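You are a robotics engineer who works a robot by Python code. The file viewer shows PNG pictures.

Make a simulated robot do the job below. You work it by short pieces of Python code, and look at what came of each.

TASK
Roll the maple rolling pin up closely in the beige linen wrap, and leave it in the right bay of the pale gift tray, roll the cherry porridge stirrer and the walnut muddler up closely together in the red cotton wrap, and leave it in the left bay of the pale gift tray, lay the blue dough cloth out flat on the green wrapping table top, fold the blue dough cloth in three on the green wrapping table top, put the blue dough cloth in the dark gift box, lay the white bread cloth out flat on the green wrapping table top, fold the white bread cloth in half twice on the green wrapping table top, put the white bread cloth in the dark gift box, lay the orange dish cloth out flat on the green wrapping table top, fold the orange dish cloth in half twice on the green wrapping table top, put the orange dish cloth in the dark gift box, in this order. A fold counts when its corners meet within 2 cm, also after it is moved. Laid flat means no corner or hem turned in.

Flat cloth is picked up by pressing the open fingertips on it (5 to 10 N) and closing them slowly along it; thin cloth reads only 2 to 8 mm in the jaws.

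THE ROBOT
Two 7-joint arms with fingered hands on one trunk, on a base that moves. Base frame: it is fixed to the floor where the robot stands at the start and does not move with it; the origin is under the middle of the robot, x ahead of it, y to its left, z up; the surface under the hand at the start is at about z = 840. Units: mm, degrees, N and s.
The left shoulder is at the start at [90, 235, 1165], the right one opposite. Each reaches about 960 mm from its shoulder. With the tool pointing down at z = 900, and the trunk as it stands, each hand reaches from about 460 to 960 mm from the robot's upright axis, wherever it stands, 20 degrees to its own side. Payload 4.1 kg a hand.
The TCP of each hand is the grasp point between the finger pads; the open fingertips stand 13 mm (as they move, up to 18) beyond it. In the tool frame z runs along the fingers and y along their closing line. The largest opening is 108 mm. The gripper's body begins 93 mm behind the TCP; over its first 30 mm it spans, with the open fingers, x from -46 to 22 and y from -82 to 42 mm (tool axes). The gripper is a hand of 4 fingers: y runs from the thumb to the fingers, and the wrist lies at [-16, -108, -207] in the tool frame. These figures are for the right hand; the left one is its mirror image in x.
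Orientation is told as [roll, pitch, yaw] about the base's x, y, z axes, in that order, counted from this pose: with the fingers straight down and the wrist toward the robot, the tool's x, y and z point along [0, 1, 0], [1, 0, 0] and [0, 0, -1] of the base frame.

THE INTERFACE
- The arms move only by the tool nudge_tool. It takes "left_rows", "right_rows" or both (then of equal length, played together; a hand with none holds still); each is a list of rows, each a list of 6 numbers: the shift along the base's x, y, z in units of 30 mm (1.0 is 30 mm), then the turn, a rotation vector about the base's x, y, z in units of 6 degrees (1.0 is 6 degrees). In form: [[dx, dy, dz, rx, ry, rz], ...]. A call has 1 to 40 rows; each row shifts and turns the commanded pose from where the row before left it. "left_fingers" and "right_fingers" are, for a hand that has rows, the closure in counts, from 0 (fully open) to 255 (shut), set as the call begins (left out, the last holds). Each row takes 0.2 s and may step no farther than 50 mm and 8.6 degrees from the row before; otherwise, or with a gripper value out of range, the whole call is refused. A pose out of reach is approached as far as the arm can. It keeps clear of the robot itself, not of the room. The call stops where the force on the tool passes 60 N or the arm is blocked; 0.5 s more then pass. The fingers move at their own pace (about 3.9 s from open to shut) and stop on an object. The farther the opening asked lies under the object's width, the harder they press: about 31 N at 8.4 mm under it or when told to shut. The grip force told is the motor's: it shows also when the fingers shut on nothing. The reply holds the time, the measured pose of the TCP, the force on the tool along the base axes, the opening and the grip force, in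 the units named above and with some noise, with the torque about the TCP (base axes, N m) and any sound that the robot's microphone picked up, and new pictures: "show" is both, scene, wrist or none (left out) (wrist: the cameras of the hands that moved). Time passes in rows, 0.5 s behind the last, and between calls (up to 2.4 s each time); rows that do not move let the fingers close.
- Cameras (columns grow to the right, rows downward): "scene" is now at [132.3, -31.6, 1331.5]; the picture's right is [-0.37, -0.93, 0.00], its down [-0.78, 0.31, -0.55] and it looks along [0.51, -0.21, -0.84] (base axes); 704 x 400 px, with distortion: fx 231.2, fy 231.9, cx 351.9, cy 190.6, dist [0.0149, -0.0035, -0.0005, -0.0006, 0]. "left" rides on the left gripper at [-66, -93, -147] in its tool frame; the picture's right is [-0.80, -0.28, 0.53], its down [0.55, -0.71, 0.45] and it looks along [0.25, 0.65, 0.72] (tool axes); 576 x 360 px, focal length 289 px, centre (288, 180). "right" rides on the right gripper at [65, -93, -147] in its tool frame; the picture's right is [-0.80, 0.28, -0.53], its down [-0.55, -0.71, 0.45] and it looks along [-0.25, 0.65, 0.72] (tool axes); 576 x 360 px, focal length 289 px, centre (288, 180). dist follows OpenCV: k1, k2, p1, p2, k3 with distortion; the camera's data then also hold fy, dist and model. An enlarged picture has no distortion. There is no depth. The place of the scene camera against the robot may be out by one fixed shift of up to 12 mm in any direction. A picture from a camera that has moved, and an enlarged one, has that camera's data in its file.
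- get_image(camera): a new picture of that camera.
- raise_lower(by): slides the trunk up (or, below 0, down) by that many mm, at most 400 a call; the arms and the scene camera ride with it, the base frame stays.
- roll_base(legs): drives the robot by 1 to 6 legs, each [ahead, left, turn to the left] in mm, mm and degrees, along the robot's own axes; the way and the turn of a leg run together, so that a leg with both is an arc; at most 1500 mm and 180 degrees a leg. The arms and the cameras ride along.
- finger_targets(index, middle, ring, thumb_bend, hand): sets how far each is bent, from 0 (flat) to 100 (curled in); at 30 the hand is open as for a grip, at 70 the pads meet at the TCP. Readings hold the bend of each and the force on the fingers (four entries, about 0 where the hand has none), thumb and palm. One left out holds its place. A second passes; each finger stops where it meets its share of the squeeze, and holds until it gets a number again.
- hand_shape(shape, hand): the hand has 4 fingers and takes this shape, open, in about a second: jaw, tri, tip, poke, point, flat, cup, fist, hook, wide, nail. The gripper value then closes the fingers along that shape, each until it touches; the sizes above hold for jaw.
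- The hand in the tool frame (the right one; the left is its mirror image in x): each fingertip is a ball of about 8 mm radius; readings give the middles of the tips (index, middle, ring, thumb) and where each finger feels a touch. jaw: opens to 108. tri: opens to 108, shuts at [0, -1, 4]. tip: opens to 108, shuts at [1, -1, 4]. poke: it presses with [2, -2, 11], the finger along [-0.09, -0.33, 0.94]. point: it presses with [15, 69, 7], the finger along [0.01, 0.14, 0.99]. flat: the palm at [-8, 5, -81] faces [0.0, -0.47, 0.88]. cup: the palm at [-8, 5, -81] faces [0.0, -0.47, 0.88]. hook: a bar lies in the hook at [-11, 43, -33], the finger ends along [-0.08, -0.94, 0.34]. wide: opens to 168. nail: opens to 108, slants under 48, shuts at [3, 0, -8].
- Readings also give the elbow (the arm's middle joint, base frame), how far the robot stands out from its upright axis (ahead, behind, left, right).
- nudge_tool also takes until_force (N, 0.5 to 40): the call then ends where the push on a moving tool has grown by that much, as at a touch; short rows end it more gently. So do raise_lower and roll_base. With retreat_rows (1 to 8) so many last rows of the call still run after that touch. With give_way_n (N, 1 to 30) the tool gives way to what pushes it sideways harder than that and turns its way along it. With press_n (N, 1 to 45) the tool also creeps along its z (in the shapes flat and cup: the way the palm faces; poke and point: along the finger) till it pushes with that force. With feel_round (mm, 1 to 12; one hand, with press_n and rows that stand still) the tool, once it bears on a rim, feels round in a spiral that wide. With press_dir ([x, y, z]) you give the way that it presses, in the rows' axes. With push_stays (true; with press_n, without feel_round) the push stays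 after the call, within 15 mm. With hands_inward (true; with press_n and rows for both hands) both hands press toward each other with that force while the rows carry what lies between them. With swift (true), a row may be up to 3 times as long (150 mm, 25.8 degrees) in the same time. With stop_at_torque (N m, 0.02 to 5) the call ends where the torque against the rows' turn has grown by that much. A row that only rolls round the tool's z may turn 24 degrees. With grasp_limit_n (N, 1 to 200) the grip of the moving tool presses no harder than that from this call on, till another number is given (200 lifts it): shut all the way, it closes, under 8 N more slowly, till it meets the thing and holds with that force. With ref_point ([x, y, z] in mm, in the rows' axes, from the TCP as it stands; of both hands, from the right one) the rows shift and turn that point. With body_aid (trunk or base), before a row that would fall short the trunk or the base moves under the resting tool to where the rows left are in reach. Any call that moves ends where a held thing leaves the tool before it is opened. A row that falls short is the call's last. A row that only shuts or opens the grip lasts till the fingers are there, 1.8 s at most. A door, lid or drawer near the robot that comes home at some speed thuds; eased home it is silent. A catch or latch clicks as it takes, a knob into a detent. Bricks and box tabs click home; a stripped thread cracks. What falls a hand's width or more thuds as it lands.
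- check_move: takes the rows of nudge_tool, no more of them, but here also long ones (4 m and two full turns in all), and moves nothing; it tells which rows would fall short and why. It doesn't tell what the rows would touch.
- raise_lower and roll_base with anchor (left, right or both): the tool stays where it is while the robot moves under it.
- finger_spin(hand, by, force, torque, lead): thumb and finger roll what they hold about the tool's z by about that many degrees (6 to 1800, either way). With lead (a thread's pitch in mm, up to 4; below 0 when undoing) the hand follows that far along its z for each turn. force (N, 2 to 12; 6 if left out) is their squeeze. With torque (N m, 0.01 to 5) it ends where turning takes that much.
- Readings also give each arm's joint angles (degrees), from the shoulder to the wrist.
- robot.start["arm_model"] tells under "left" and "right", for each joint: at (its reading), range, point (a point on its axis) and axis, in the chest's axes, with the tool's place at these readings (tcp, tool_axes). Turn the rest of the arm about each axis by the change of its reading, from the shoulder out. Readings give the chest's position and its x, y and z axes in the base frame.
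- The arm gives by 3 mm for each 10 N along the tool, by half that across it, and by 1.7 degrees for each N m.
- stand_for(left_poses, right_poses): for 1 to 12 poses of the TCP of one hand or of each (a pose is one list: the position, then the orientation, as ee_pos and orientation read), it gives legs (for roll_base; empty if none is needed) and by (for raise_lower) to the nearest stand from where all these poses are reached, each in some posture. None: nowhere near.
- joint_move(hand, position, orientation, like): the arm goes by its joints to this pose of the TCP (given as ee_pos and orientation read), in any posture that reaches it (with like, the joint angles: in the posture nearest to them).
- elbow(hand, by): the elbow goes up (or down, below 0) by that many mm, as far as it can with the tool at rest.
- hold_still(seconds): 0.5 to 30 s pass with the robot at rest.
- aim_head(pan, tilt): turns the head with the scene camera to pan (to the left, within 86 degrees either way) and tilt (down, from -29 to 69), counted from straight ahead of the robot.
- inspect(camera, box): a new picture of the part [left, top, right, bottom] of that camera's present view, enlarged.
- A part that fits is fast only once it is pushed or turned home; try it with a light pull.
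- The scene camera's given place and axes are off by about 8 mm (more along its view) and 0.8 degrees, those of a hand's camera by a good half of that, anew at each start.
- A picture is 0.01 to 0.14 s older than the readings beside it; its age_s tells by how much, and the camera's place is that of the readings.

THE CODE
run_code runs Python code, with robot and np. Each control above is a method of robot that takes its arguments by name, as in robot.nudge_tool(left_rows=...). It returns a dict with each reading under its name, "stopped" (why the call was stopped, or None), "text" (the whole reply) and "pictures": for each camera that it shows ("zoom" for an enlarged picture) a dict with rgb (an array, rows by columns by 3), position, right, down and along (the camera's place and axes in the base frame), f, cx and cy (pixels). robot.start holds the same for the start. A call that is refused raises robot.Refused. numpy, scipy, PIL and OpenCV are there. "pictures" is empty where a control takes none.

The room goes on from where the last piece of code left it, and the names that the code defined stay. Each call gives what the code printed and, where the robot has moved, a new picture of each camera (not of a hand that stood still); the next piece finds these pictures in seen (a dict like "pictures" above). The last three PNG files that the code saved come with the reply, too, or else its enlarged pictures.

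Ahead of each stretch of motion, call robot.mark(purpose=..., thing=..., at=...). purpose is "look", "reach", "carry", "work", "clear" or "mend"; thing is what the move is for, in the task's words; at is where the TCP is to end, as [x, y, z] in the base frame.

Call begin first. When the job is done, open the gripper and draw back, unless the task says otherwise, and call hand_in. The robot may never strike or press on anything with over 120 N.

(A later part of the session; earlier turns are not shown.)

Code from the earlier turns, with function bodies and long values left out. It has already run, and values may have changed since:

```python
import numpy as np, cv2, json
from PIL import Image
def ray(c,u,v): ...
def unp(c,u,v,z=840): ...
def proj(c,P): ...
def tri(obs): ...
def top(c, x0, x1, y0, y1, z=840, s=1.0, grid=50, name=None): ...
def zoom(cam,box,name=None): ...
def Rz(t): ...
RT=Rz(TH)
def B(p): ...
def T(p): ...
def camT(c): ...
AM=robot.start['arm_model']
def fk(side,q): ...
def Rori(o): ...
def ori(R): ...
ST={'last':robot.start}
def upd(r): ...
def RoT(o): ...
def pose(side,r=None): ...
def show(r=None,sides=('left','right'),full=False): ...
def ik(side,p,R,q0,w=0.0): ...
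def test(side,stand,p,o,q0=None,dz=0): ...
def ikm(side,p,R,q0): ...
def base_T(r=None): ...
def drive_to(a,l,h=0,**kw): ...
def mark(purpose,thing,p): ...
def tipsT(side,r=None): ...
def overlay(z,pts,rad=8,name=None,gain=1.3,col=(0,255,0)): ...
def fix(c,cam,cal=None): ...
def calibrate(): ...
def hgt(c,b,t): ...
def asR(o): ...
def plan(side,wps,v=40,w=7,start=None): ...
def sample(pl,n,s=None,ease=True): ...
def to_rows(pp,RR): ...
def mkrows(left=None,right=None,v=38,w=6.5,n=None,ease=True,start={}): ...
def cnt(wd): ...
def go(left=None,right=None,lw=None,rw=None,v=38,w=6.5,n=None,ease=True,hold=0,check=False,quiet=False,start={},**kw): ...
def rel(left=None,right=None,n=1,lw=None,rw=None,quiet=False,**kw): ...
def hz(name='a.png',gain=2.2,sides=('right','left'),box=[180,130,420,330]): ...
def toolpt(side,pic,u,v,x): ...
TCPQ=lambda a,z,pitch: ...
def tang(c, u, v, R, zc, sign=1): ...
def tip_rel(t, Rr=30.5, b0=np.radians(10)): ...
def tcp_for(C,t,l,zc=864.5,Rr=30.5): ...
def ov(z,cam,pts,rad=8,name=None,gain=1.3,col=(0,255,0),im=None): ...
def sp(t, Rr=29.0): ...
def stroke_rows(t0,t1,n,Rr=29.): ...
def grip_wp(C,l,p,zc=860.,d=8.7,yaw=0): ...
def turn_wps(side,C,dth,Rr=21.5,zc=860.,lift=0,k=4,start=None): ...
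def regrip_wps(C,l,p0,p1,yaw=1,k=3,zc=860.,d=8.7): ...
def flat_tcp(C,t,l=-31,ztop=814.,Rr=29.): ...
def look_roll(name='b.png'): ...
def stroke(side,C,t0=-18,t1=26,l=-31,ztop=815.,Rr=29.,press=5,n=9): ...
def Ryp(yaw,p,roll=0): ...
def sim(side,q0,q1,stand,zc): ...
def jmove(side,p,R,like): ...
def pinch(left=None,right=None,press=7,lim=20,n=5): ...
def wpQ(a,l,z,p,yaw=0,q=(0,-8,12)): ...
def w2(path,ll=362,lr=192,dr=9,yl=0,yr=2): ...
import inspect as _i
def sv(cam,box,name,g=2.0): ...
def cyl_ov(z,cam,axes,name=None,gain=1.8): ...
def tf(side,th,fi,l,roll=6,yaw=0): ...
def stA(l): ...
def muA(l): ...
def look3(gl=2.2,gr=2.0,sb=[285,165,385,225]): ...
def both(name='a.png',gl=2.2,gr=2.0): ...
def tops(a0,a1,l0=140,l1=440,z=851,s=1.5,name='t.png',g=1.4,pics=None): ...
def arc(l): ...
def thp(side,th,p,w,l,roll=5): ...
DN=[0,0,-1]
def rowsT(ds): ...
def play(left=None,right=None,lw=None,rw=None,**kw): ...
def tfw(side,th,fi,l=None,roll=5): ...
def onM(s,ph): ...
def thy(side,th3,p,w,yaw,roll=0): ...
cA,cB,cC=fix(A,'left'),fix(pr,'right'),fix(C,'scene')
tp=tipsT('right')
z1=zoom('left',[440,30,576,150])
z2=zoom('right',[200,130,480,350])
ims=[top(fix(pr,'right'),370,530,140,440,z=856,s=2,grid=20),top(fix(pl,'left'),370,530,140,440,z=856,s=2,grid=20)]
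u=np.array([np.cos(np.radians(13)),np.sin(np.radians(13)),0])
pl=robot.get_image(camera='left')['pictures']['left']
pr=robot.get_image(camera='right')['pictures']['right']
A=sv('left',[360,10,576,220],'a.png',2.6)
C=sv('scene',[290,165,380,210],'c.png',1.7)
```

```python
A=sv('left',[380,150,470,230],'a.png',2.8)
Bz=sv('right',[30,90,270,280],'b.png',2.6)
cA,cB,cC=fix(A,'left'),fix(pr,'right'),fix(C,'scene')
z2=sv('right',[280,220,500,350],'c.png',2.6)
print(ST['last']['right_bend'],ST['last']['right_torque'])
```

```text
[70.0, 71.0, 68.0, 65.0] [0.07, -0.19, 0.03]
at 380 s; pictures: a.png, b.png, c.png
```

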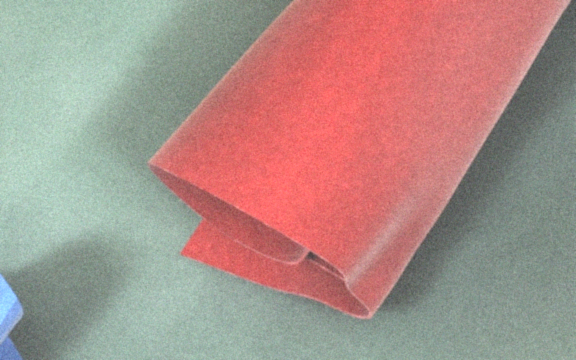

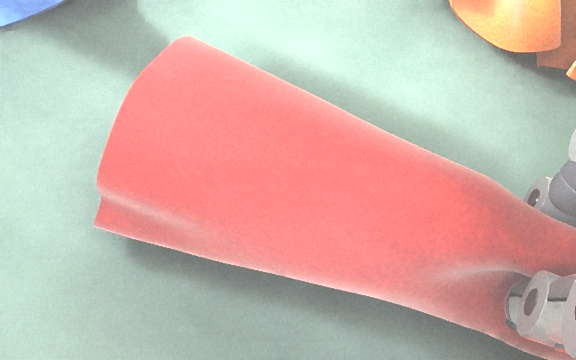

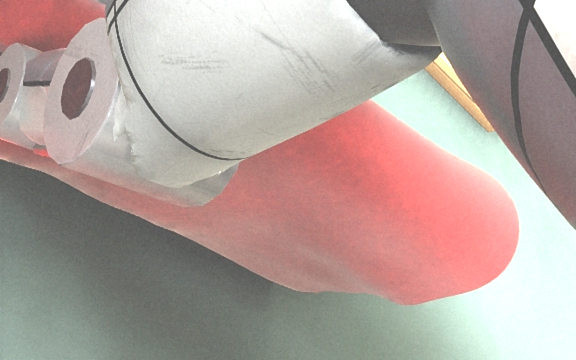

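```python
cA,cB=fix(A,'left'),fix(Bz,'right')
print('far top',tri([(cA,149,163),(cB,186,37),(cC,36,209)]))
print('near',tri([(cA,371,318),(cB,94,225),(cC,79,345)]))
print('crease',tri([(cA,347,281),(cB,98,187)]))
print('tail',tri([(cA,181,254),(cC,39,279)]))
print('right end',tri([(fix(z2,'right'),519,228),(cC,620,45)]))
ims=[top(fix(pr,'right'),350,550,140,440,z=860,s=2,grid=20),top(cC,350,550,140,440,z=860,s=2,grid=20)]
Image.fromarray(np.clip(np.hstack(ims)*1.6,0,255).astype(np.uint8)).save('t.png')
```

```text
far top (array([413.63688933, 409.12204154, 883.26879232]), [array([1.5, 0.3]), array([1.1, 1.9]), array([-1.8, -1.1])])
near (array([371.60889606, 390.58644028, 852.13786885]), [array([-1.7,  3.3]), array([0.6, 3.5]), array([-0.1, -2.6])])
crease (array([374.21282983, 390.91909962, 871.64514699]), [array([-1.5, -1.3]), array([-1.1,  1.3])])
tail (array([412.24073689, 414.8394795 , 839.56662286]), [array([-0.2,  1.6]), array([ 0.7, -0.8])])
right end (array([463.47336916, 180.51951505, 923.03884657]), [array([ 5.8, -8.2]), array([0.7, 5.7])])
at 380 s; pictures: t.png
```

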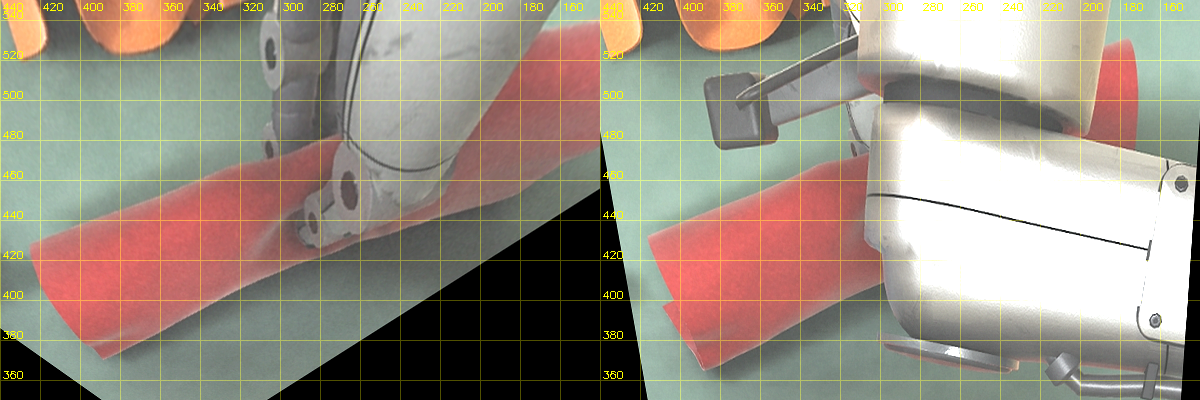

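```python
mark('mend','red roll (stirrer and muddler in the red cotton wrap)',(443,289,858))
r=play(right=[(0,0,-3,0,0,0),(0.5,0,-4,0,0,0),(0.5,0,-3,0,0,0)]); show(r,sides=['right'])
r=play(right=[(0.5,0,-1.5,0,0,0)]*8+[(0,0,0,0,0,0)]*4,rw=76); show(r,sides=['right'],full=True)
pl=robot.get_image(camera='left')['pictures']['left']; pr=robot.get_image(camera='right')['pictures']['right']
A=sv('left',[360,10,576,230],'a.png',2.6)
C=zoom('scene',[290,160,385,215])
ims=[top(fix(pr,'right'),350,550,140,440,z=853,s=2,grid=20),top(fix(pl,'left'),350,550,140,440,z=853,s=2,grid=20)]
Image.fromarray(np.clip(np.hstack(ims)*1.6,0,255).astype(np.uint8)).save('t.png')
```

```text
right pos [440.2 289.  872.9] ori [ 2.6 -0.7 13.3] F [ 1.  -1.2  5.8] w 0.0 gf 11.9 ff [0.2, 0.0, 0.0, 0.1, 0.8, 0.0]
  | right joints allow a turn about the tool's z of: [60.0, -150.0]
right pos [444.2 288.5 857.3] ori [ 2.6 -0.5 13.2] F [-0.3 -0.9  0.1] w 76.4 gf 0.0 ff [0.0, 0.1, 0.0, 0.1, 0.0, 0.1]
   q [52.0, 22.1, -68.5, 98.2, 21.2, -75.9, 71.8] elbow [ 205.  -74. 1034.] tips [[487.6, 308.3, 852.7], [491.9, 289.1, 852.6], [494.2, 271.9, 855.3], [400.8, 273.2, 853.3]]
  | right joints allow a turn about the tool's z of: [70.0, -140.0]
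at 384 s; pictures: scene, right, a.png, t.png
```

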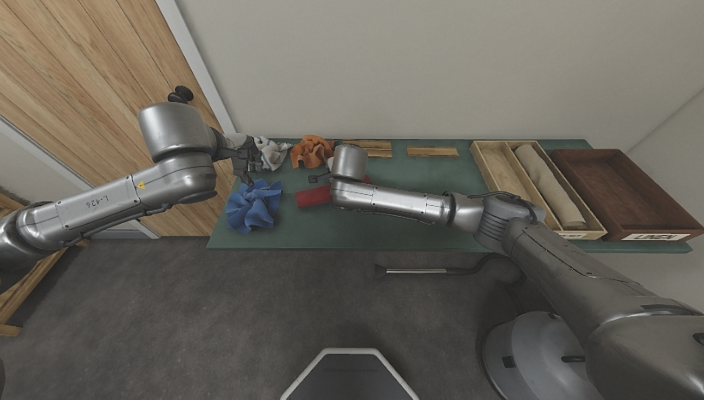

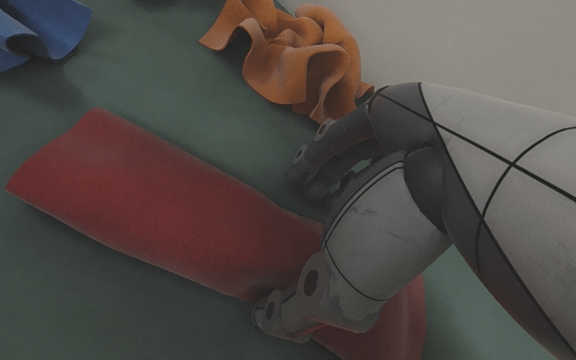

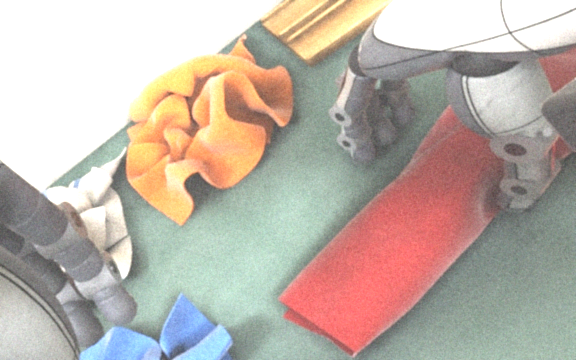

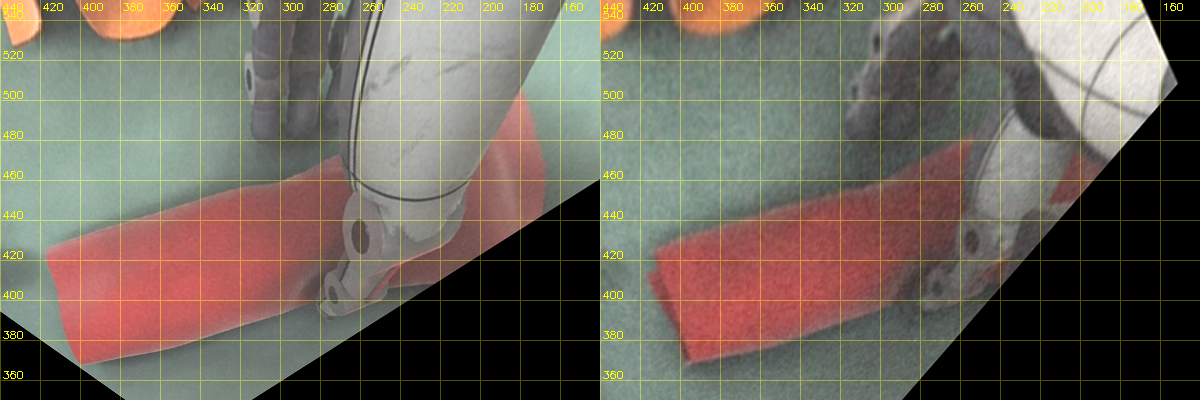

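```python
mark('look','red roll (stirrer and muddler in the red cotton wrap)',(470,170,960))
r=go(right=[((445,287,890),(2,0,13)),((455,240,940),(0,0,10)),((470,150,950),(0,5,5))],v=30)
pl=robot.get_image(camera='left')['pictures']['left']; pr=robot.get_image(camera='right')['pictures']['right']
Image.fromarray(np.clip(pr['rgb']*2.2,0,255).astype(np.uint8)).save('b.png')
C=sv('scene',[285,160,385,216],'c.png',1.7)
ims=[top(fix(p,c),350,550,140,440,z=853,s=1.6,grid=20) for c,p in (('left',pl),('scene',C),('right',pr))]
Image.fromarray(np.clip(np.hstack(ims)*1.6,0,255).astype(np.uint8)).save('t.png')
```

```text
right pos [470.5 149.5 949.9] ori [0.1 4.8 5. ] F [-1.  -0.4 -0.5] w 76.4 gf 0.0 ff [0.0, 0.0, 0.0, 0.0, 0.0, 0.0]
  | right joints allow a turn about the tool's z of: [110.0, -220.0]
at 386 s; pictures: scene, right, b.png, c.png, t.png
```

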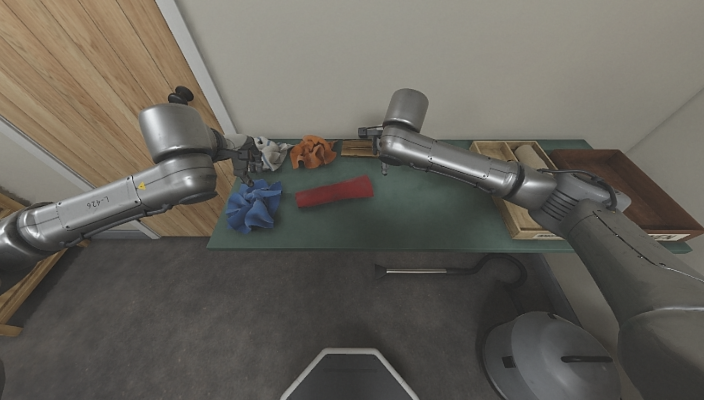

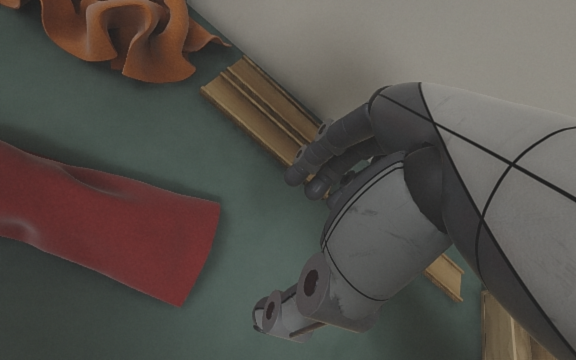

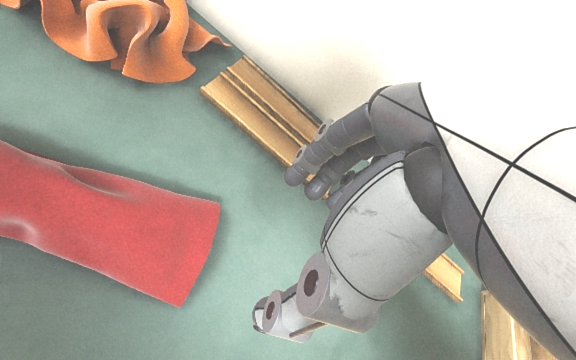

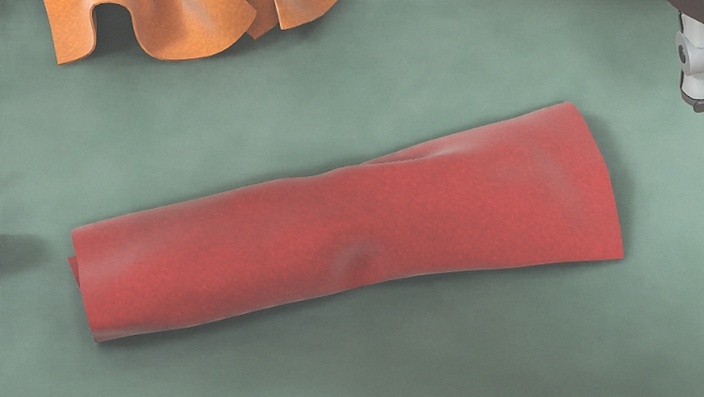

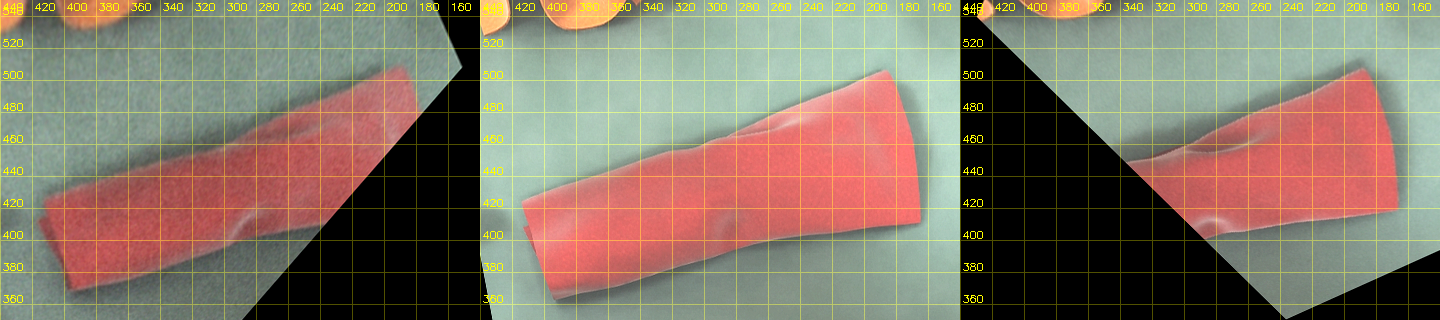

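```python
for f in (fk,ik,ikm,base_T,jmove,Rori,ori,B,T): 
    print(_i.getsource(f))
def bp(p,R):
    return [float(x) for x in B(p)]+[float(x) for x in ori(RT@R)]
for yw in (-90,-70,-55):
    Ls=[bp((582,-276,z),Ryp(yw,0)) for z in (862,930)]; Rs=[bp((358,-276,z),Ryp(yw,0)) for z in (862,930)]
    r=robot.stand_for(left_poses=Ls,right_poses=Rs); print(yw,r['text'])
print(base_T())
for s in ('left','right'): print(s,[(j['range']) for j in robot.start['arm_model'][s]['joints']] if 'joints' in robot.start['arm_model'][s] else robot.start['arm_model'][s].keys())
```

```text
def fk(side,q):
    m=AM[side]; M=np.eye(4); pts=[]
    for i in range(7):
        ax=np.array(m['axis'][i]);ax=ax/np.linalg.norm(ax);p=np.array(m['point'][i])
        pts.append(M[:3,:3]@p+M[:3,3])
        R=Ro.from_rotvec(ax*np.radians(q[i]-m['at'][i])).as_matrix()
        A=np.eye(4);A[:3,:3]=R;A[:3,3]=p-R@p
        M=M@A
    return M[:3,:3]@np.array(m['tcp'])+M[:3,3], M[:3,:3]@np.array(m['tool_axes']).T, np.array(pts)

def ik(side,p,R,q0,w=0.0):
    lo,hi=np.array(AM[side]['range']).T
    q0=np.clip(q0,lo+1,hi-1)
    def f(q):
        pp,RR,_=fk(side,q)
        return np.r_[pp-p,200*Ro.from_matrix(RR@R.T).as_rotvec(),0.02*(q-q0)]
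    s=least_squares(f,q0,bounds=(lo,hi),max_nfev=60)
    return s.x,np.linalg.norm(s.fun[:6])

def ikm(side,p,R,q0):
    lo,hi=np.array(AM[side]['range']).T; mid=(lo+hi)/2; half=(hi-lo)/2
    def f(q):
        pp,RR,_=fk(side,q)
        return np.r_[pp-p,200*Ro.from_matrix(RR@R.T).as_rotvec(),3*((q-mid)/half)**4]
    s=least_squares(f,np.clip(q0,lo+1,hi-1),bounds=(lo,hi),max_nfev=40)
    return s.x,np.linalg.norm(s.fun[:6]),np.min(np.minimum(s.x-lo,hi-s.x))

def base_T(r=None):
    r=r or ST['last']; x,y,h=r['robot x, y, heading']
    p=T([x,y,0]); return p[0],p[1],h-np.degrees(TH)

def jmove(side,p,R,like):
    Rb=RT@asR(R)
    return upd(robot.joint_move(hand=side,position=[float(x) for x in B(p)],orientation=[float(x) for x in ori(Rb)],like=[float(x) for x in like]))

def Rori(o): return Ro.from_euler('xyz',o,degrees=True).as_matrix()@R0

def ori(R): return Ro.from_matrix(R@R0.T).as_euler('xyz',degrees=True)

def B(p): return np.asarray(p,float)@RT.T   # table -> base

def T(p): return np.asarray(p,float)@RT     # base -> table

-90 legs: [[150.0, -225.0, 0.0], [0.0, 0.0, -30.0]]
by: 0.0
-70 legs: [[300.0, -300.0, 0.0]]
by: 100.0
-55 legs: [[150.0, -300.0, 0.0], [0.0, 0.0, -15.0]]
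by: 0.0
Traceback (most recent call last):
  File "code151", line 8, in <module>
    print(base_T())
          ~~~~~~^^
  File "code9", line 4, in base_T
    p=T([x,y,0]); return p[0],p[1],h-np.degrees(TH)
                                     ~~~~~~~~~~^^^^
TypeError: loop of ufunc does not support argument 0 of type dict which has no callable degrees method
at 386 s; pictures: scene
```

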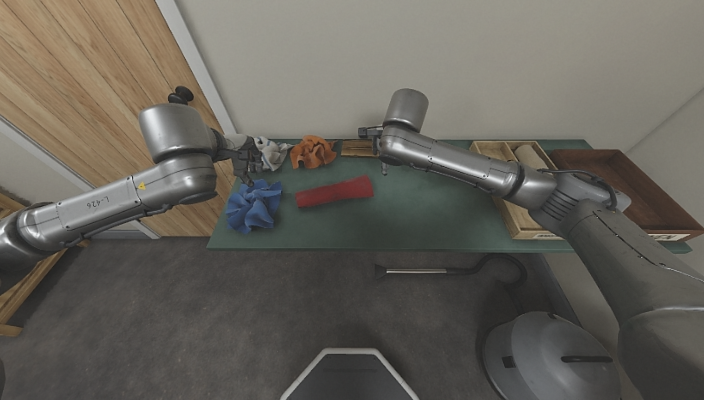

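```python
TH=np.arctan2(RT[1,0],RT[0,0]); print(np.degrees(TH), base_T())
for s in ('left','right'): print(s,AM[s]['range'])
print(ST['last']['chest position'],T(ST['last']['chest position']),ST['last']['stands out'])
def to_chest(p,R,base,cz):
    a,l,h=base; Rc=Rz(np.radians(h)); pc=np.array([a,l,cz])+Rc@np.array([7,3.5,0])
    return Rc.T@(np.asarray(p,float)-pc),Rc.T@R
# sanity
for s in ('left','right'):
    p,R=pose(s); pc,Rc=to_chest(p,R,base_T(),ST['last']['chest position'][2]); pf,Rf,_=fk(s,ST['last'][s+'_joint angles']); print(s,(pc-pf).round(1))
def follow(side,poses,q0):
    q=np.array(q0,float); out=[]
    for pc,Rc in poses:
        q,e,m=ikm(side,pc,Rc,q); out.append((round(e,1),round(m)))
    return q,out
qL0=[44,40,-55,112,25,-78,72]; qR0=[48,29,-67,104,18,-80,83]
for base,yw in (((-150,0,-30),-90),((-150,0,-30),-70),((-150,50,-45),-90),((-150,50,-45),-70),((-120,0,-45),-70),((-150,100,-45),-70),((-150,-40,-30),-65),((-150,-40,-15),-60)):
    res=[]
    for s,pe,ps,q0 in (('left',(582,-276,865),(420,115,865),qL0),('right',(358,-276,865),(420,-115,865),qR0)):
        pe_c,Re_c=to_chest(pe,Ryp(yw,0),base,1242); ps_c=np.array([ps[0]+194-7,ps[1],865-1242])
        ye=yw-base[2]
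        poses=[(ps_c+(pe_c-ps_c)*t,Ryp(ye*t,0)) for t in np.linspace(0,1,7)]
        q,o=follow(s,poses,q0); _,_,pts=fk(s,q)
        el=Rz(np.radians(base[2]))@pts[3]+[base[0],base[1],1242]
        res.append((s,q.round().tolist(),o[-1],el.round().tolist()))
    print(base,yw); [print('   ',x) for x in res]
```

```text
-20.2 (np.float64(-194.34078022133056), np.float64(227.59303843255944), np.float64(0.1999999999999993))
left [[-66.0, 170.0], [-23.0, 147.0], [-147.0, 147.0], [2.0, 144.0], [-164.0, 164.0], [-115.0, 115.0], [-172.0, 172.0]]
right [[-66.0, 170.0], [-23.0, 147.0], [-147.0, 147.0], [2.0, 144.0], [-164.0, 164.0], [-115.0, 115.0], [-172.0, 172.0]]
[-96.6, 282.6, 1243.5] [-188.23969704  231.86232221 1243.5       ] [740.0, 290.0, 620.0, 470.0]
left [ 1.6  1.4 -4.5]
right [ 1.5  1.5 -5.2]
(-150, 0, -30) -90
    ('left', [58.0, 33.0, -54.0, 69.0, 79.0, -55.0, -25.0], (np.float64(0.0), 56), [392.0, 112.0, 1105.0])
    ('right', [89.0, 16.0, -106.0, 99.0, 73.0, -93.0, 165.0], (np.float64(0.1), 7), [156.0, -408.0, 1242.0])
(-150, 0, -30) -70
    ('left', [57.0, 36.0, -60.0, 78.0, 61.0, -49.0, 11.0], (np.float64(0.0), 59), [393.0, 134.0, 1101.0])
    ('right', [84.0, 21.0, -103.0, 106.0, 56.0, -94.0, 150.0], (np.float64(0.0), 21), [134.0, -445.0, 1214.0])
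(-150, 50, -45) -90
    ('left', [49.0, 49.0, -49.0, 80.0, 77.0, -52.0, -15.0], (np.float64(0.0), 63), [432.0, 138.0, 1107.0])
    ('right', [90.0, 3.0, -104.0, 84.0, 68.0, -91.0, 150.0], (np.float64(0.0), 22), [87.0, -351.0, 1222.0])
(-150, 50, -45) -70
    ('left', [49.0, 52.0, -57.0, 87.0, 57.0, -47.0, 21.0], (np.float64(0.0), 57), [435.0, 153.0, 1112.0])
    ('right', [84.0, 9.0, -101.0, 92.0, 52.0, -88.0, 135.0], (np.float64(0.0), 27), [59.0, -390.0, 1196.0])
(-120, 0, -45) -70
    ('left', [43.0, 59.0, -57.0, 99.0, 52.0, -47.0, 28.0], (np.float64(0.0), 45), [463.0, 161.0, 1118.0])
    ('right', [87.0, 6.0, -103.0, 99.0, 55.0, -91.0, 144.0], (np.float64(0.0), 24), [102.0, -423.0, 1209.0])
(-150, 100, -45) -70
    ('left', [53.0, 45.0, -58.0, 78.0, 57.0, -48.0, 19.0], (np.float64(0.0), 66), [428.0, 151.0, 1107.0])
    ('right', [81.0, 13.0, -99.0, 91.0, 49.0, -87.0, 129.0], (np.float64(0.0), 28), [37.0, -367.0, 1186.0])
(-150, -40, -30) -65
    ('left', [54.0, 42.0, -61.0, 85.0, 56.0, -49.0, 20.0], (np.float64(0.0), 59), [394.0, 137.0, 1101.0])
    ('right', [85.0, 17.0, -104.0, 106.0, 55.0, -94.0, 149.0], (np.float64(0.0), 21), [146.0, -462.0, 1213.0])
(-150, -40, -15) -60
    ('left', [65.0, 20.0, -68.0, 67.0, 59.0, -47.0, 17.0], (np.float64(0.0), 43), [345.0, 108.0, 1111.0])
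    ('right', [78.0, 36.0, -103.0, 120.0, 49.0, -98.0, 153.0], (np.float64(0.1), 17), [193.0, -494.0, 1206.0])
at 386 s; pictures: none, as the robot has not moved
```

```python
def fgp(side,f3,p,w,yaw,roll=6):
    "pose that puts the middle fingertip centre at f3"
    R=Ryp(yaw,p,roll if side=='right' else -roll); q=np.array([-10.0 if side=='right' else 10.0,w/2+8.3,4.3])
    return (np.array(f3,float)-R@q,R)
mark('mend','red cotton wrap',(450,225,880))
AL=[((385,420,950),(-3,5,8)),fgp('left',(426,364,890),10,24,14),fgp('left',(426,364,878),10,24,14)]
AR=[((458,200,935),(3,8,10)),fgp('right',(473,214,890),10,24,14),fgp('right',(473,214,878),10,24,14)]
go(left=AL,right=AR,check=True)
r=go(left=AL,right=AR,lw=24,rw=24,n=11,quiet=True); show(full=True)
r=rel(left=(0,0,0),right=(0,0,0),n=6,press_n=4.5,press_dir=DN,quiet=True); show(full=True)
zl,zr=both()
```

```text
check 6 every row is in reach
left fingertips at the last pose, as now bent (base frame): [[526.0, 175.0, 879.0], [528.0, 194.0, 878.0], [530.0, 211.0, 880.0], [481.0, 190.0, 888.0]]
right fingertips at the last pose, as now bent (base frame): [[545.0, 54.0, 875.0], [543.0, 35.0, 874.0], [541.0, 17.0, 875.0], [454.0, 50.0, 891.0]]
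left pos [410.2 349.4 886.8] ori [-6.  10.  13.8] F [-0.8 -0.8  1. ] w 24.2 gf 0.1 ff [0.0, 0.1, 0.1, 0.0, 0.0, 0.1]
   q [41.0, 35.9, -52.5, 115.2, 29.2, -94.9, 83.5] elbow [ 147.  644. 1022.] tips [[429.3, 345.3, 879.8], [426.1, 363.1, 877.8], [422.5, 380.1, 880.8], [389.6, 345.1, 887.9]]
right pos [452.3 218.3 886.8] ori [ 6.  10.2 13.5] F [ 0.4 -1.1  1.3] w 24.7 gf 0.0 ff [0.1, 0.1, 0.1, 0.1, 0.1, 0.1]
   q [52.5, 29.5, -59.2, 101.2, 39.6, -79.3, 62.3] elbow [ 207. -121. 1059.] tips [[469.0, 232.9, 880.5], [473.3, 213.8, 878.1], [477.5, 196.4, 880.6], [432.5, 213.3, 887.6]]
  | left joints allow a turn about the tool's z of: [250.0, -40.0]
  | right joints allow a turn about the tool's z of: [20.0, -130.0]
left pos [410.2 349.9 883.4] ori [-6.   9.9 13.9] F [-1.7 -0.8  1.8] w 24.2 gf 0.1 ff [0.0, 0.1, 0.0, 0.1, 0.0, 0.1]
   q [40.7, 35.9, -52.7, 114.9, 28.9, -94.4, 83.5] elbow [ 145.  645. 1021.] tips [[429.3, 345.8, 876.4], [426.1, 363.6, 874.4], [422.5, 380.6, 877.5], [389.6, 345.5, 884.4]]
right pos [452.1 218.2 882. ] ori [ 6.  10.2 13.6] F [-0.8 -0.7  0.7] w 24.7 gf 0.0 ff [0.0, 0.1, 0.1, 0.0, 0.1, 0.0]
   q [52.1, 29.3, -59.4, 100.8, 39.2, -78.9, 62.2] elbow [ 205. -121. 1056.] tips [[468.7, 232.8, 875.7], [473.0, 213.7, 873.3], [477.2, 196.3, 875.8], [432.2, 213.2, 882.8]]
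  | left joints allow a turn about the tool's z of: [250.0, -40.0]
  | right joints allow a turn about the tool's z of: [20.0, -120.0]
at 390 s; pictures: scene, right, left, a.png
```

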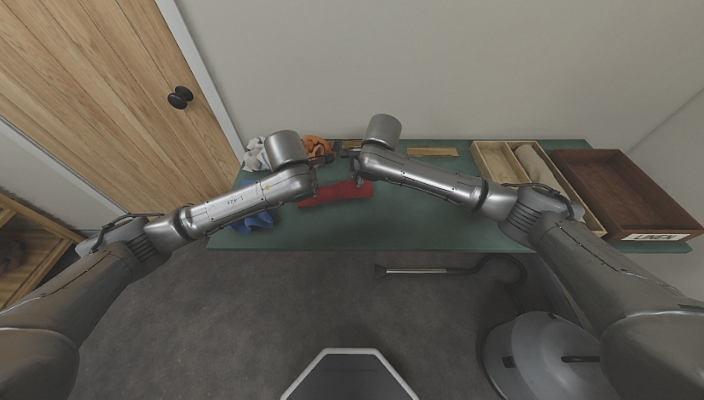

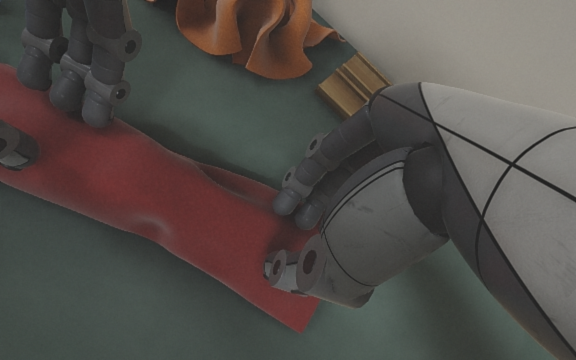

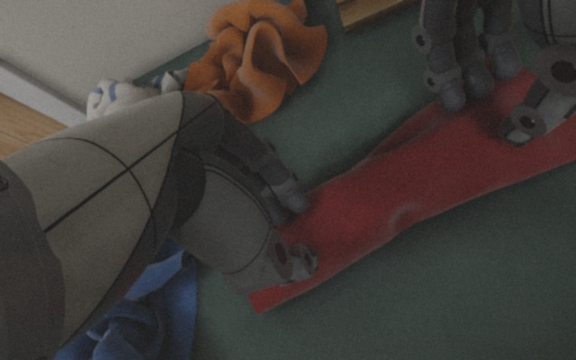

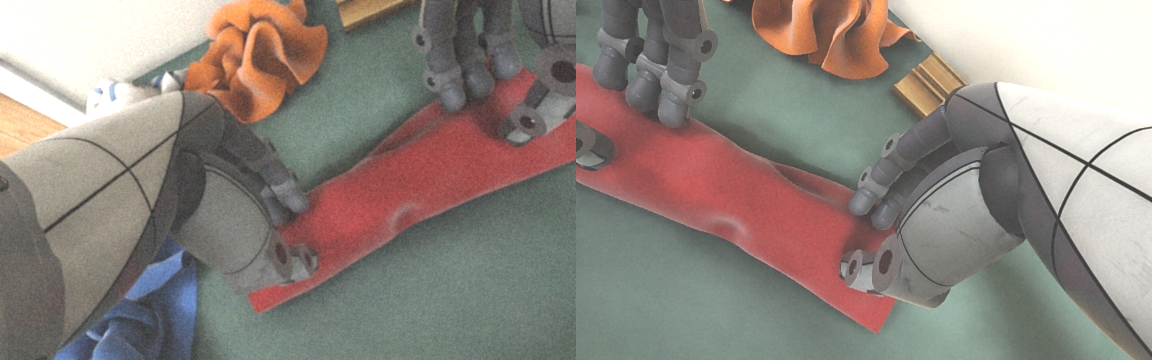

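```python
r=rel(left=(0,0,-1.5),right=(0,0,-4),n=6,press_n=5,press_dir=DN,quiet=True); show(full=True)
zl,zr=both()
a=sv('left',[400,40,576,190],'b.png',2.6)
```

```text
left pos [409.5 350.  879.4] ori [-5.9  9.9 13.9] F [-0.6 -0.6  3.5] w 24.2 gf 0.2 ff [0.1, 1.8, 0.1, 0.0, 0.1, 0.1]
   q [40.4, 35.8, -52.9, 114.5, 28.4, -93.9, 83.4] elbow [ 143.  644. 1019.] tips [[428.6, 346.0, 872.4], [424.4, 364.0, 871.7], [421.8, 380.8, 873.5], [388.9, 345.7, 880.4]]
right pos [452.6 218.5 875.7] ori [ 5.9  9.9 13.5] F [-1.5 -0.   6.4] w 25.2 gf 0.0 ff [1.4, 0.4, 0.0, 0.0, 0.0, 0.1]
   q [51.6, 29.0, -59.7, 100.1, 38.3, -78.1, 62.1] elbow [ 204. -119. 1053.] tips [[467.9, 231.8, 869.7], [470.0, 213.1, 870.1], [477.7, 196.6, 869.7], [432.7, 213.5, 876.4]]
  | left joints allow a turn about the tool's z of: [250.0, -40.0]
  | right joints allow a turn about the tool's z of: [20.0, -120.0]
at 392 s; pictures: scene, right, left, a.png, b.png
```

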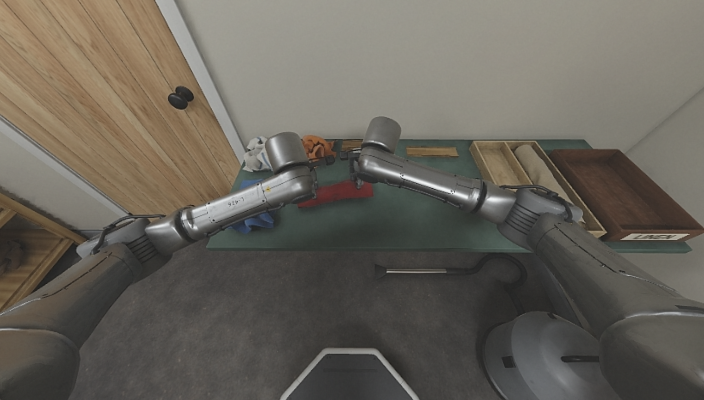

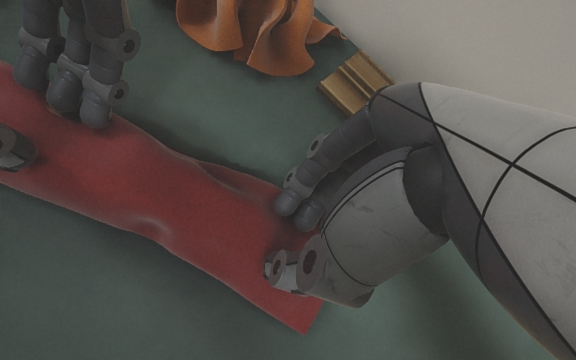

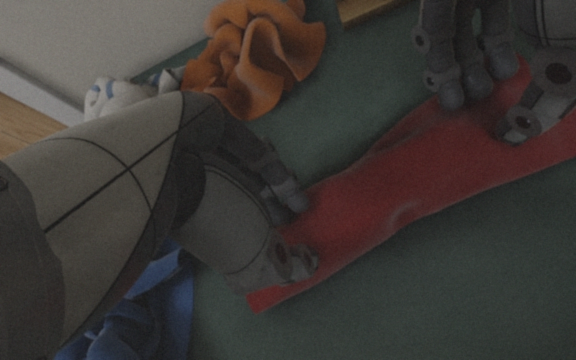

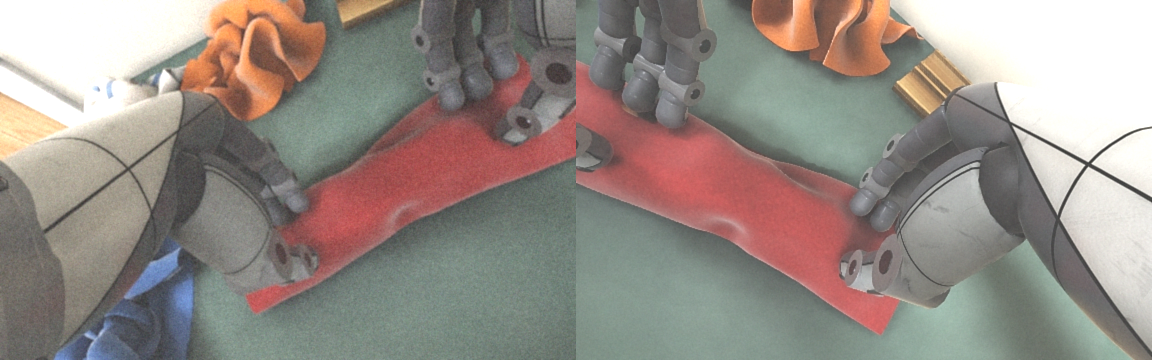

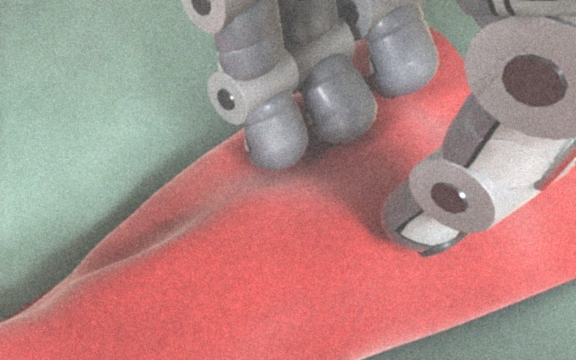

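```python
mark('mend','red cotton wrap',(360,198,876))
def dirv(d): return np.array([np.cos(np.radians(d)),np.sin(np.radians(d)),0])
N=14
RL=[tuple(-80/N*dirv(13-i*0.4))+(0,-0.3,-0.4) for i in range(N)]
RR=[tuple(-98/N*dirv(13-i*0.4))+(0,-0.3,-0.4) for i in range(N)]
r=play(RL,RR,press_n=4.5,press_dir=DN); show(full=True)
zl,zr=both()
zs=sv('scene',[275,160,400,235],'c.png',1.7)
tops(300,520,z=850,s=1.5,g=1.7)
```

```text
left pos [331.2 334.9 874.5] ori [-6.7  5.6  8.5] F [ 0.4 -0.1  4.3] w 24.2 gf 0.0 ff [0.0, 0.4, 0.1, 0.1, 0.1, 0.0]
   q [33.4, 37.1, -57.9, 128.0, 18.0, -96.6, 85.4] elbow [104. 659. 992.] tips [[350.4, 329.0, 869.0], [348.9, 346.8, 868.0], [346.7, 364.3, 869.7], [310.3, 332.5, 874.0]]
right pos [355.2 201.  862.2] ori [5.4 6.2 8.3] F [ 1.9 -0.5  1.9] w 25.0 gf 0.0 ff [0.0, 0.7, 0.0, 0.1, 0.0, 0.0]
   q [40.8, 32.3, -62.6, 119.2, 23.3, -87.2, 74.5] elbow [ 150. -156. 1006.] tips [[373.4, 213.3, 856.9], [374.6, 193.8, 854.8], [378.7, 177.0, 857.7], [335.0, 197.8, 861.6]]
  | left joints allow a turn about the tool's z of: [270.0, -70.0]
  | right joints allow a turn about the tool's z of: [30.0, -240.0]
at 396 s; pictures: scene, right, left, a.png, c.png, t.png
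```

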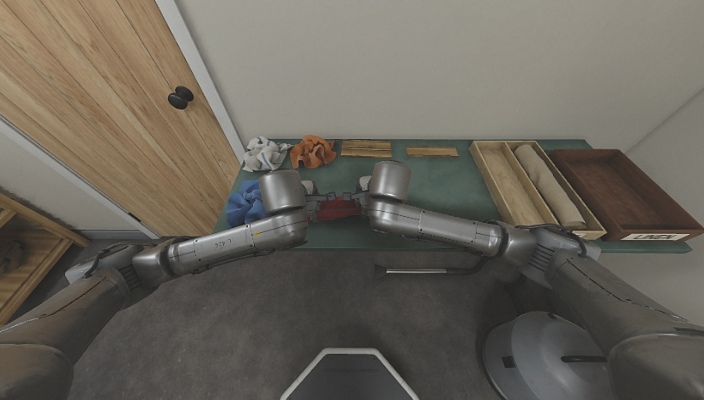

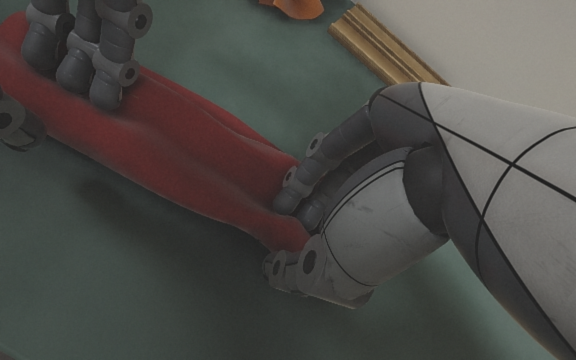

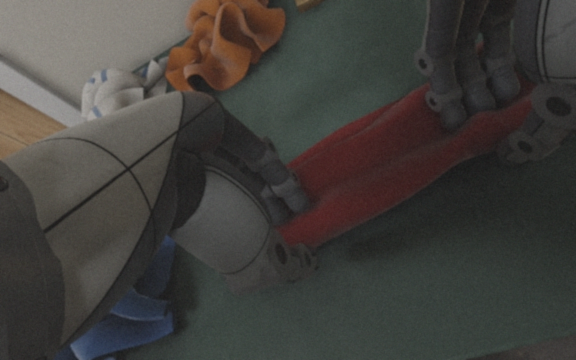

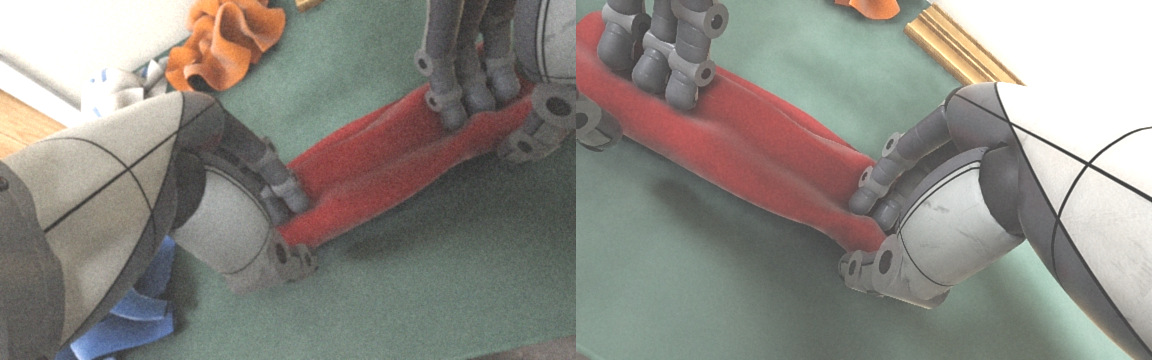

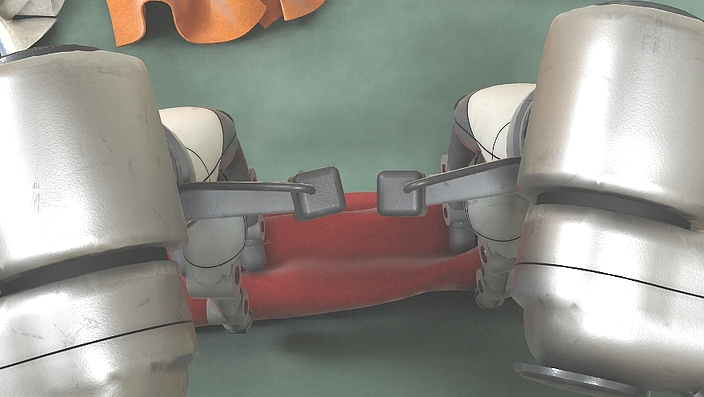

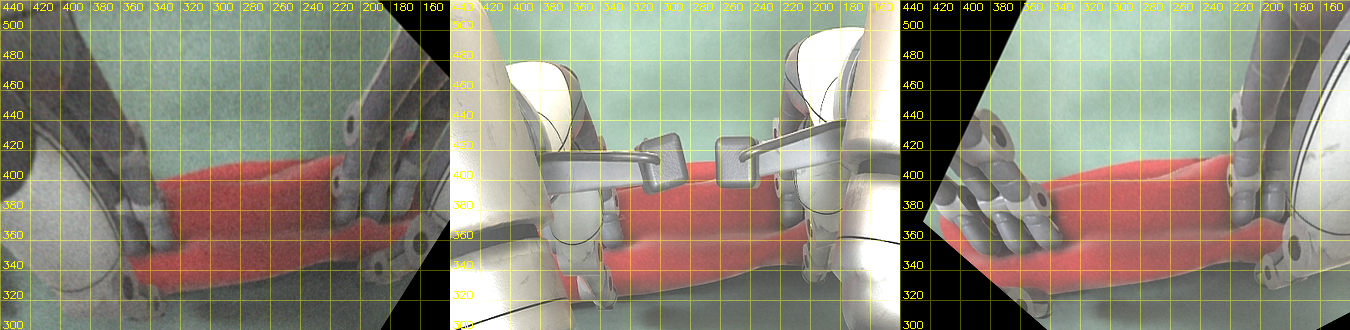

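```python
mark('mend','red cotton wrap',(440,215,905))
AL=[((333,335,893),(-6,8,8)),((420,352,905),(-6,28,8))]
AR=[((358,201,893),(6,8,8)),((448,214,905),(6,28,8))]
r=go(left=AL,right=AR,v=25); 
zl,zr=both()
zs=sv('scene',[285,175,385,231],'c.png',1.7)
tops(290,490,z=850,s=1.5,g=1.7)
```

```text
left pos [420.5 352.7 903.9] ori [-6.  28.   7.8] F [-1.6 -0.8  1.2] w 23.9 gf 0.2 ff [0.0, 0.0, 0.1, 0.0, 0.0, 0.0]
right pos [448.8 214.7 903. ] ori [ 6.1 27.7  7.7] F [ 1.4  0.5 -0.4] w 25.0 gf 0.0 ff [0.1, 0.0, 0.1, 0.0, 0.1, 0.1]
  | left joints allow a turn about the tool's z of: [140.0, -40.0]
  | right joints allow a turn about the tool's z of: [20.0, -100.0]
at 398 s; pictures: scene, right, left, a.png, c.png, t.png
```

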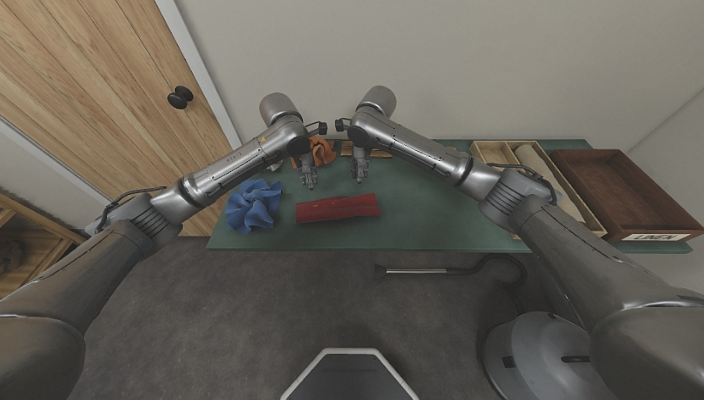

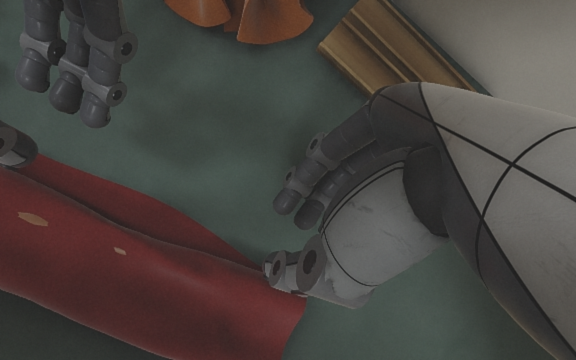

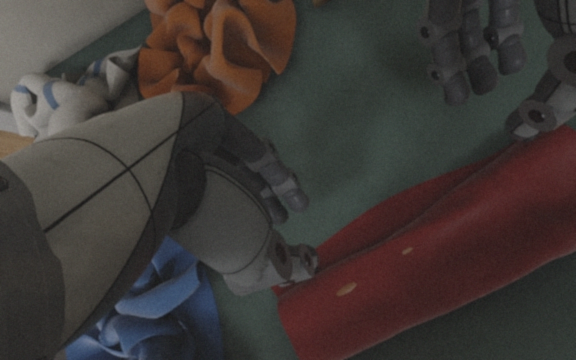

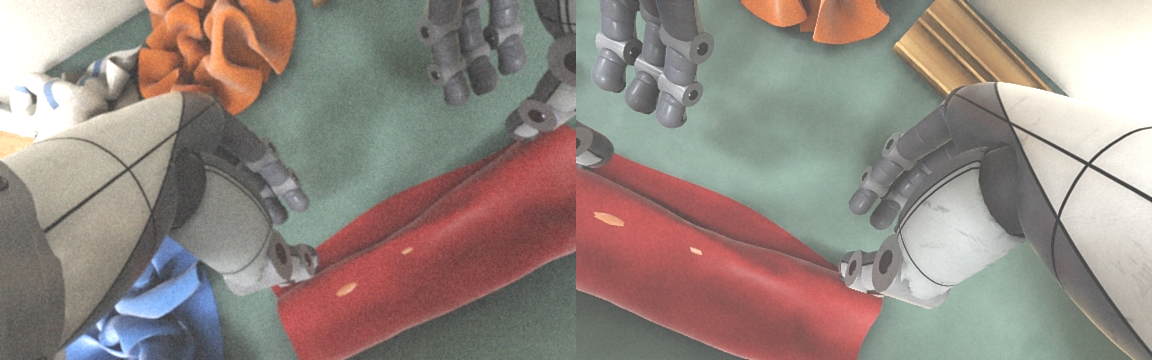

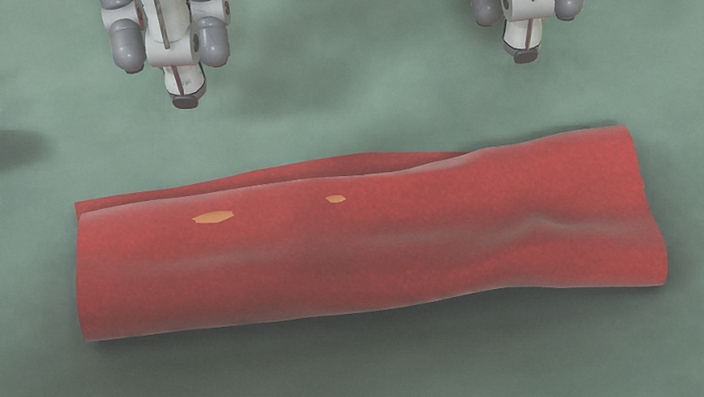

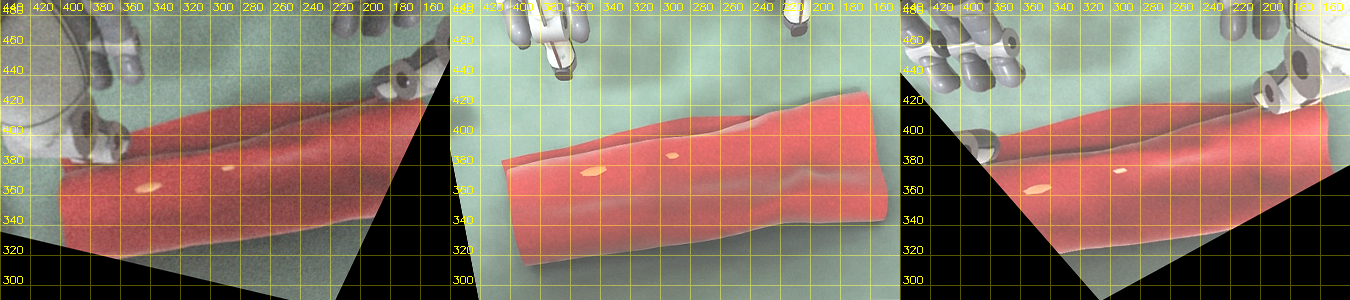

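```python
mark('mend','red cotton wrap',(385,212,866))
AL=[thy('left',(380,357,890),22,24,9,-5),thy('left',(376,357,874),20,24,9,-5)]
AR=[thy('right',(408,221,890),22,24,9,5),thy('right',(404,221,872),20,24,9,5)]
r=go(left=AL,right=AR,v=14,quiet=True)
r=rel(left=(0,0,0),right=(0,0,0),n=4,press_n=5,press_dir=DN,quiet=True); show(full=True)
dz=[0.8,0.6,0.3,0,0,-0.3,-0.6,-0.8]
RL=[tuple(-5*dirv(9)+[0,0,z])+(0,-0.8,0) for z in dz]; RR=[tuple(-5.3*dirv(9)+[0,0,z])+(0,-0.8,0) for z in dz]
r=play(RL,RR,press_n=4,press_dir=DN); show(full=True)
zl,zr=both()
zs=sv('scene',[285,175,385,231],'c.png',1.7)
tops(270,470,z=850,s=1.5,g=1.7)
```

```text
left pos [395.7 358.  865.6] ori [-4.9 20.3  9.1] F [-0.5 -1.   1.4] w 23.9 gf 0.0 ff [0.0, 0.0, 0.0, 0.0, 0.5, 0.0]
   q [40.7, 35.8, -49.3, 111.2, 40.5, -94.8, 75.4] elbow [ 145.  645. 1022.] tips [[412.8, 352.1, 855.4], [411.3, 370.2, 852.8], [409.3, 387.4, 856.8], [375.4, 355.5, 870.4]]
right pos [423.8 226.  866.2] ori [ 4.7 20.3  9.2] F [-0.1  0.8  3.4] w 25.2 gf 0.0 ff [0.0, 0.0, 0.0, 0.1, 0.2, 0.0]
   q [52.3, 25.3, -57.9, 97.9, 44.9, -87.8, 64.5] elbow [ 209.  -95. 1048.] tips [[439.9, 238.2, 856.2], [441.3, 218.8, 854.4], [446.1, 202.0, 857.3], [402.3, 221.8, 871.1]]
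  | left joints allow a turn about the tool's z of: [220.0, -30.0]
  | right joints allow a turn about the tool's z of: [20.0, -120.0]
left pos [356.2 352.1 867.3] ori [-6.4 14.1  9. ] F [-1.5 -1.2  3.4] w 22.1 gf 0.1 ff [0.0, 0.1, 0.0, 0.0, 1.2, 0.0]
   q [35.3, 37.2, -51.5, 121.5, 30.8, -95.6, 80.5] elbow [ 115.  659. 1002.] tips [[374.4, 346.3, 859.1], [373.1, 364.3, 856.2], [370.5, 381.5, 859.8], [335.5, 349.5, 869.9]]
right pos [381.7 218.9 861.3] ori [ 3.5 13.8  8.9] F [ 0.3 -0.2  1.2] w 25.2 gf 0.1 ff [0.0, 0.1, 0.1, 0.0, 0.0, 0.0]
   q [46.8, 28.1, -60.8, 109.9, 34.4, -89.4, 70.4] elbow [ 183. -121. 1024.] tips [[398.8, 231.1, 853.1], [400.4, 211.7, 851.7], [404.9, 194.9, 855.1], [361.3, 215.2, 863.4]]
  | left joints allow a turn about the tool's z of: [250.0, -40.0]
  | right joints allow a turn about the tool's z of: [20.0, -220.0]
at 404 s; pictures: scene, right, left, a.png, c.png, t.png
```

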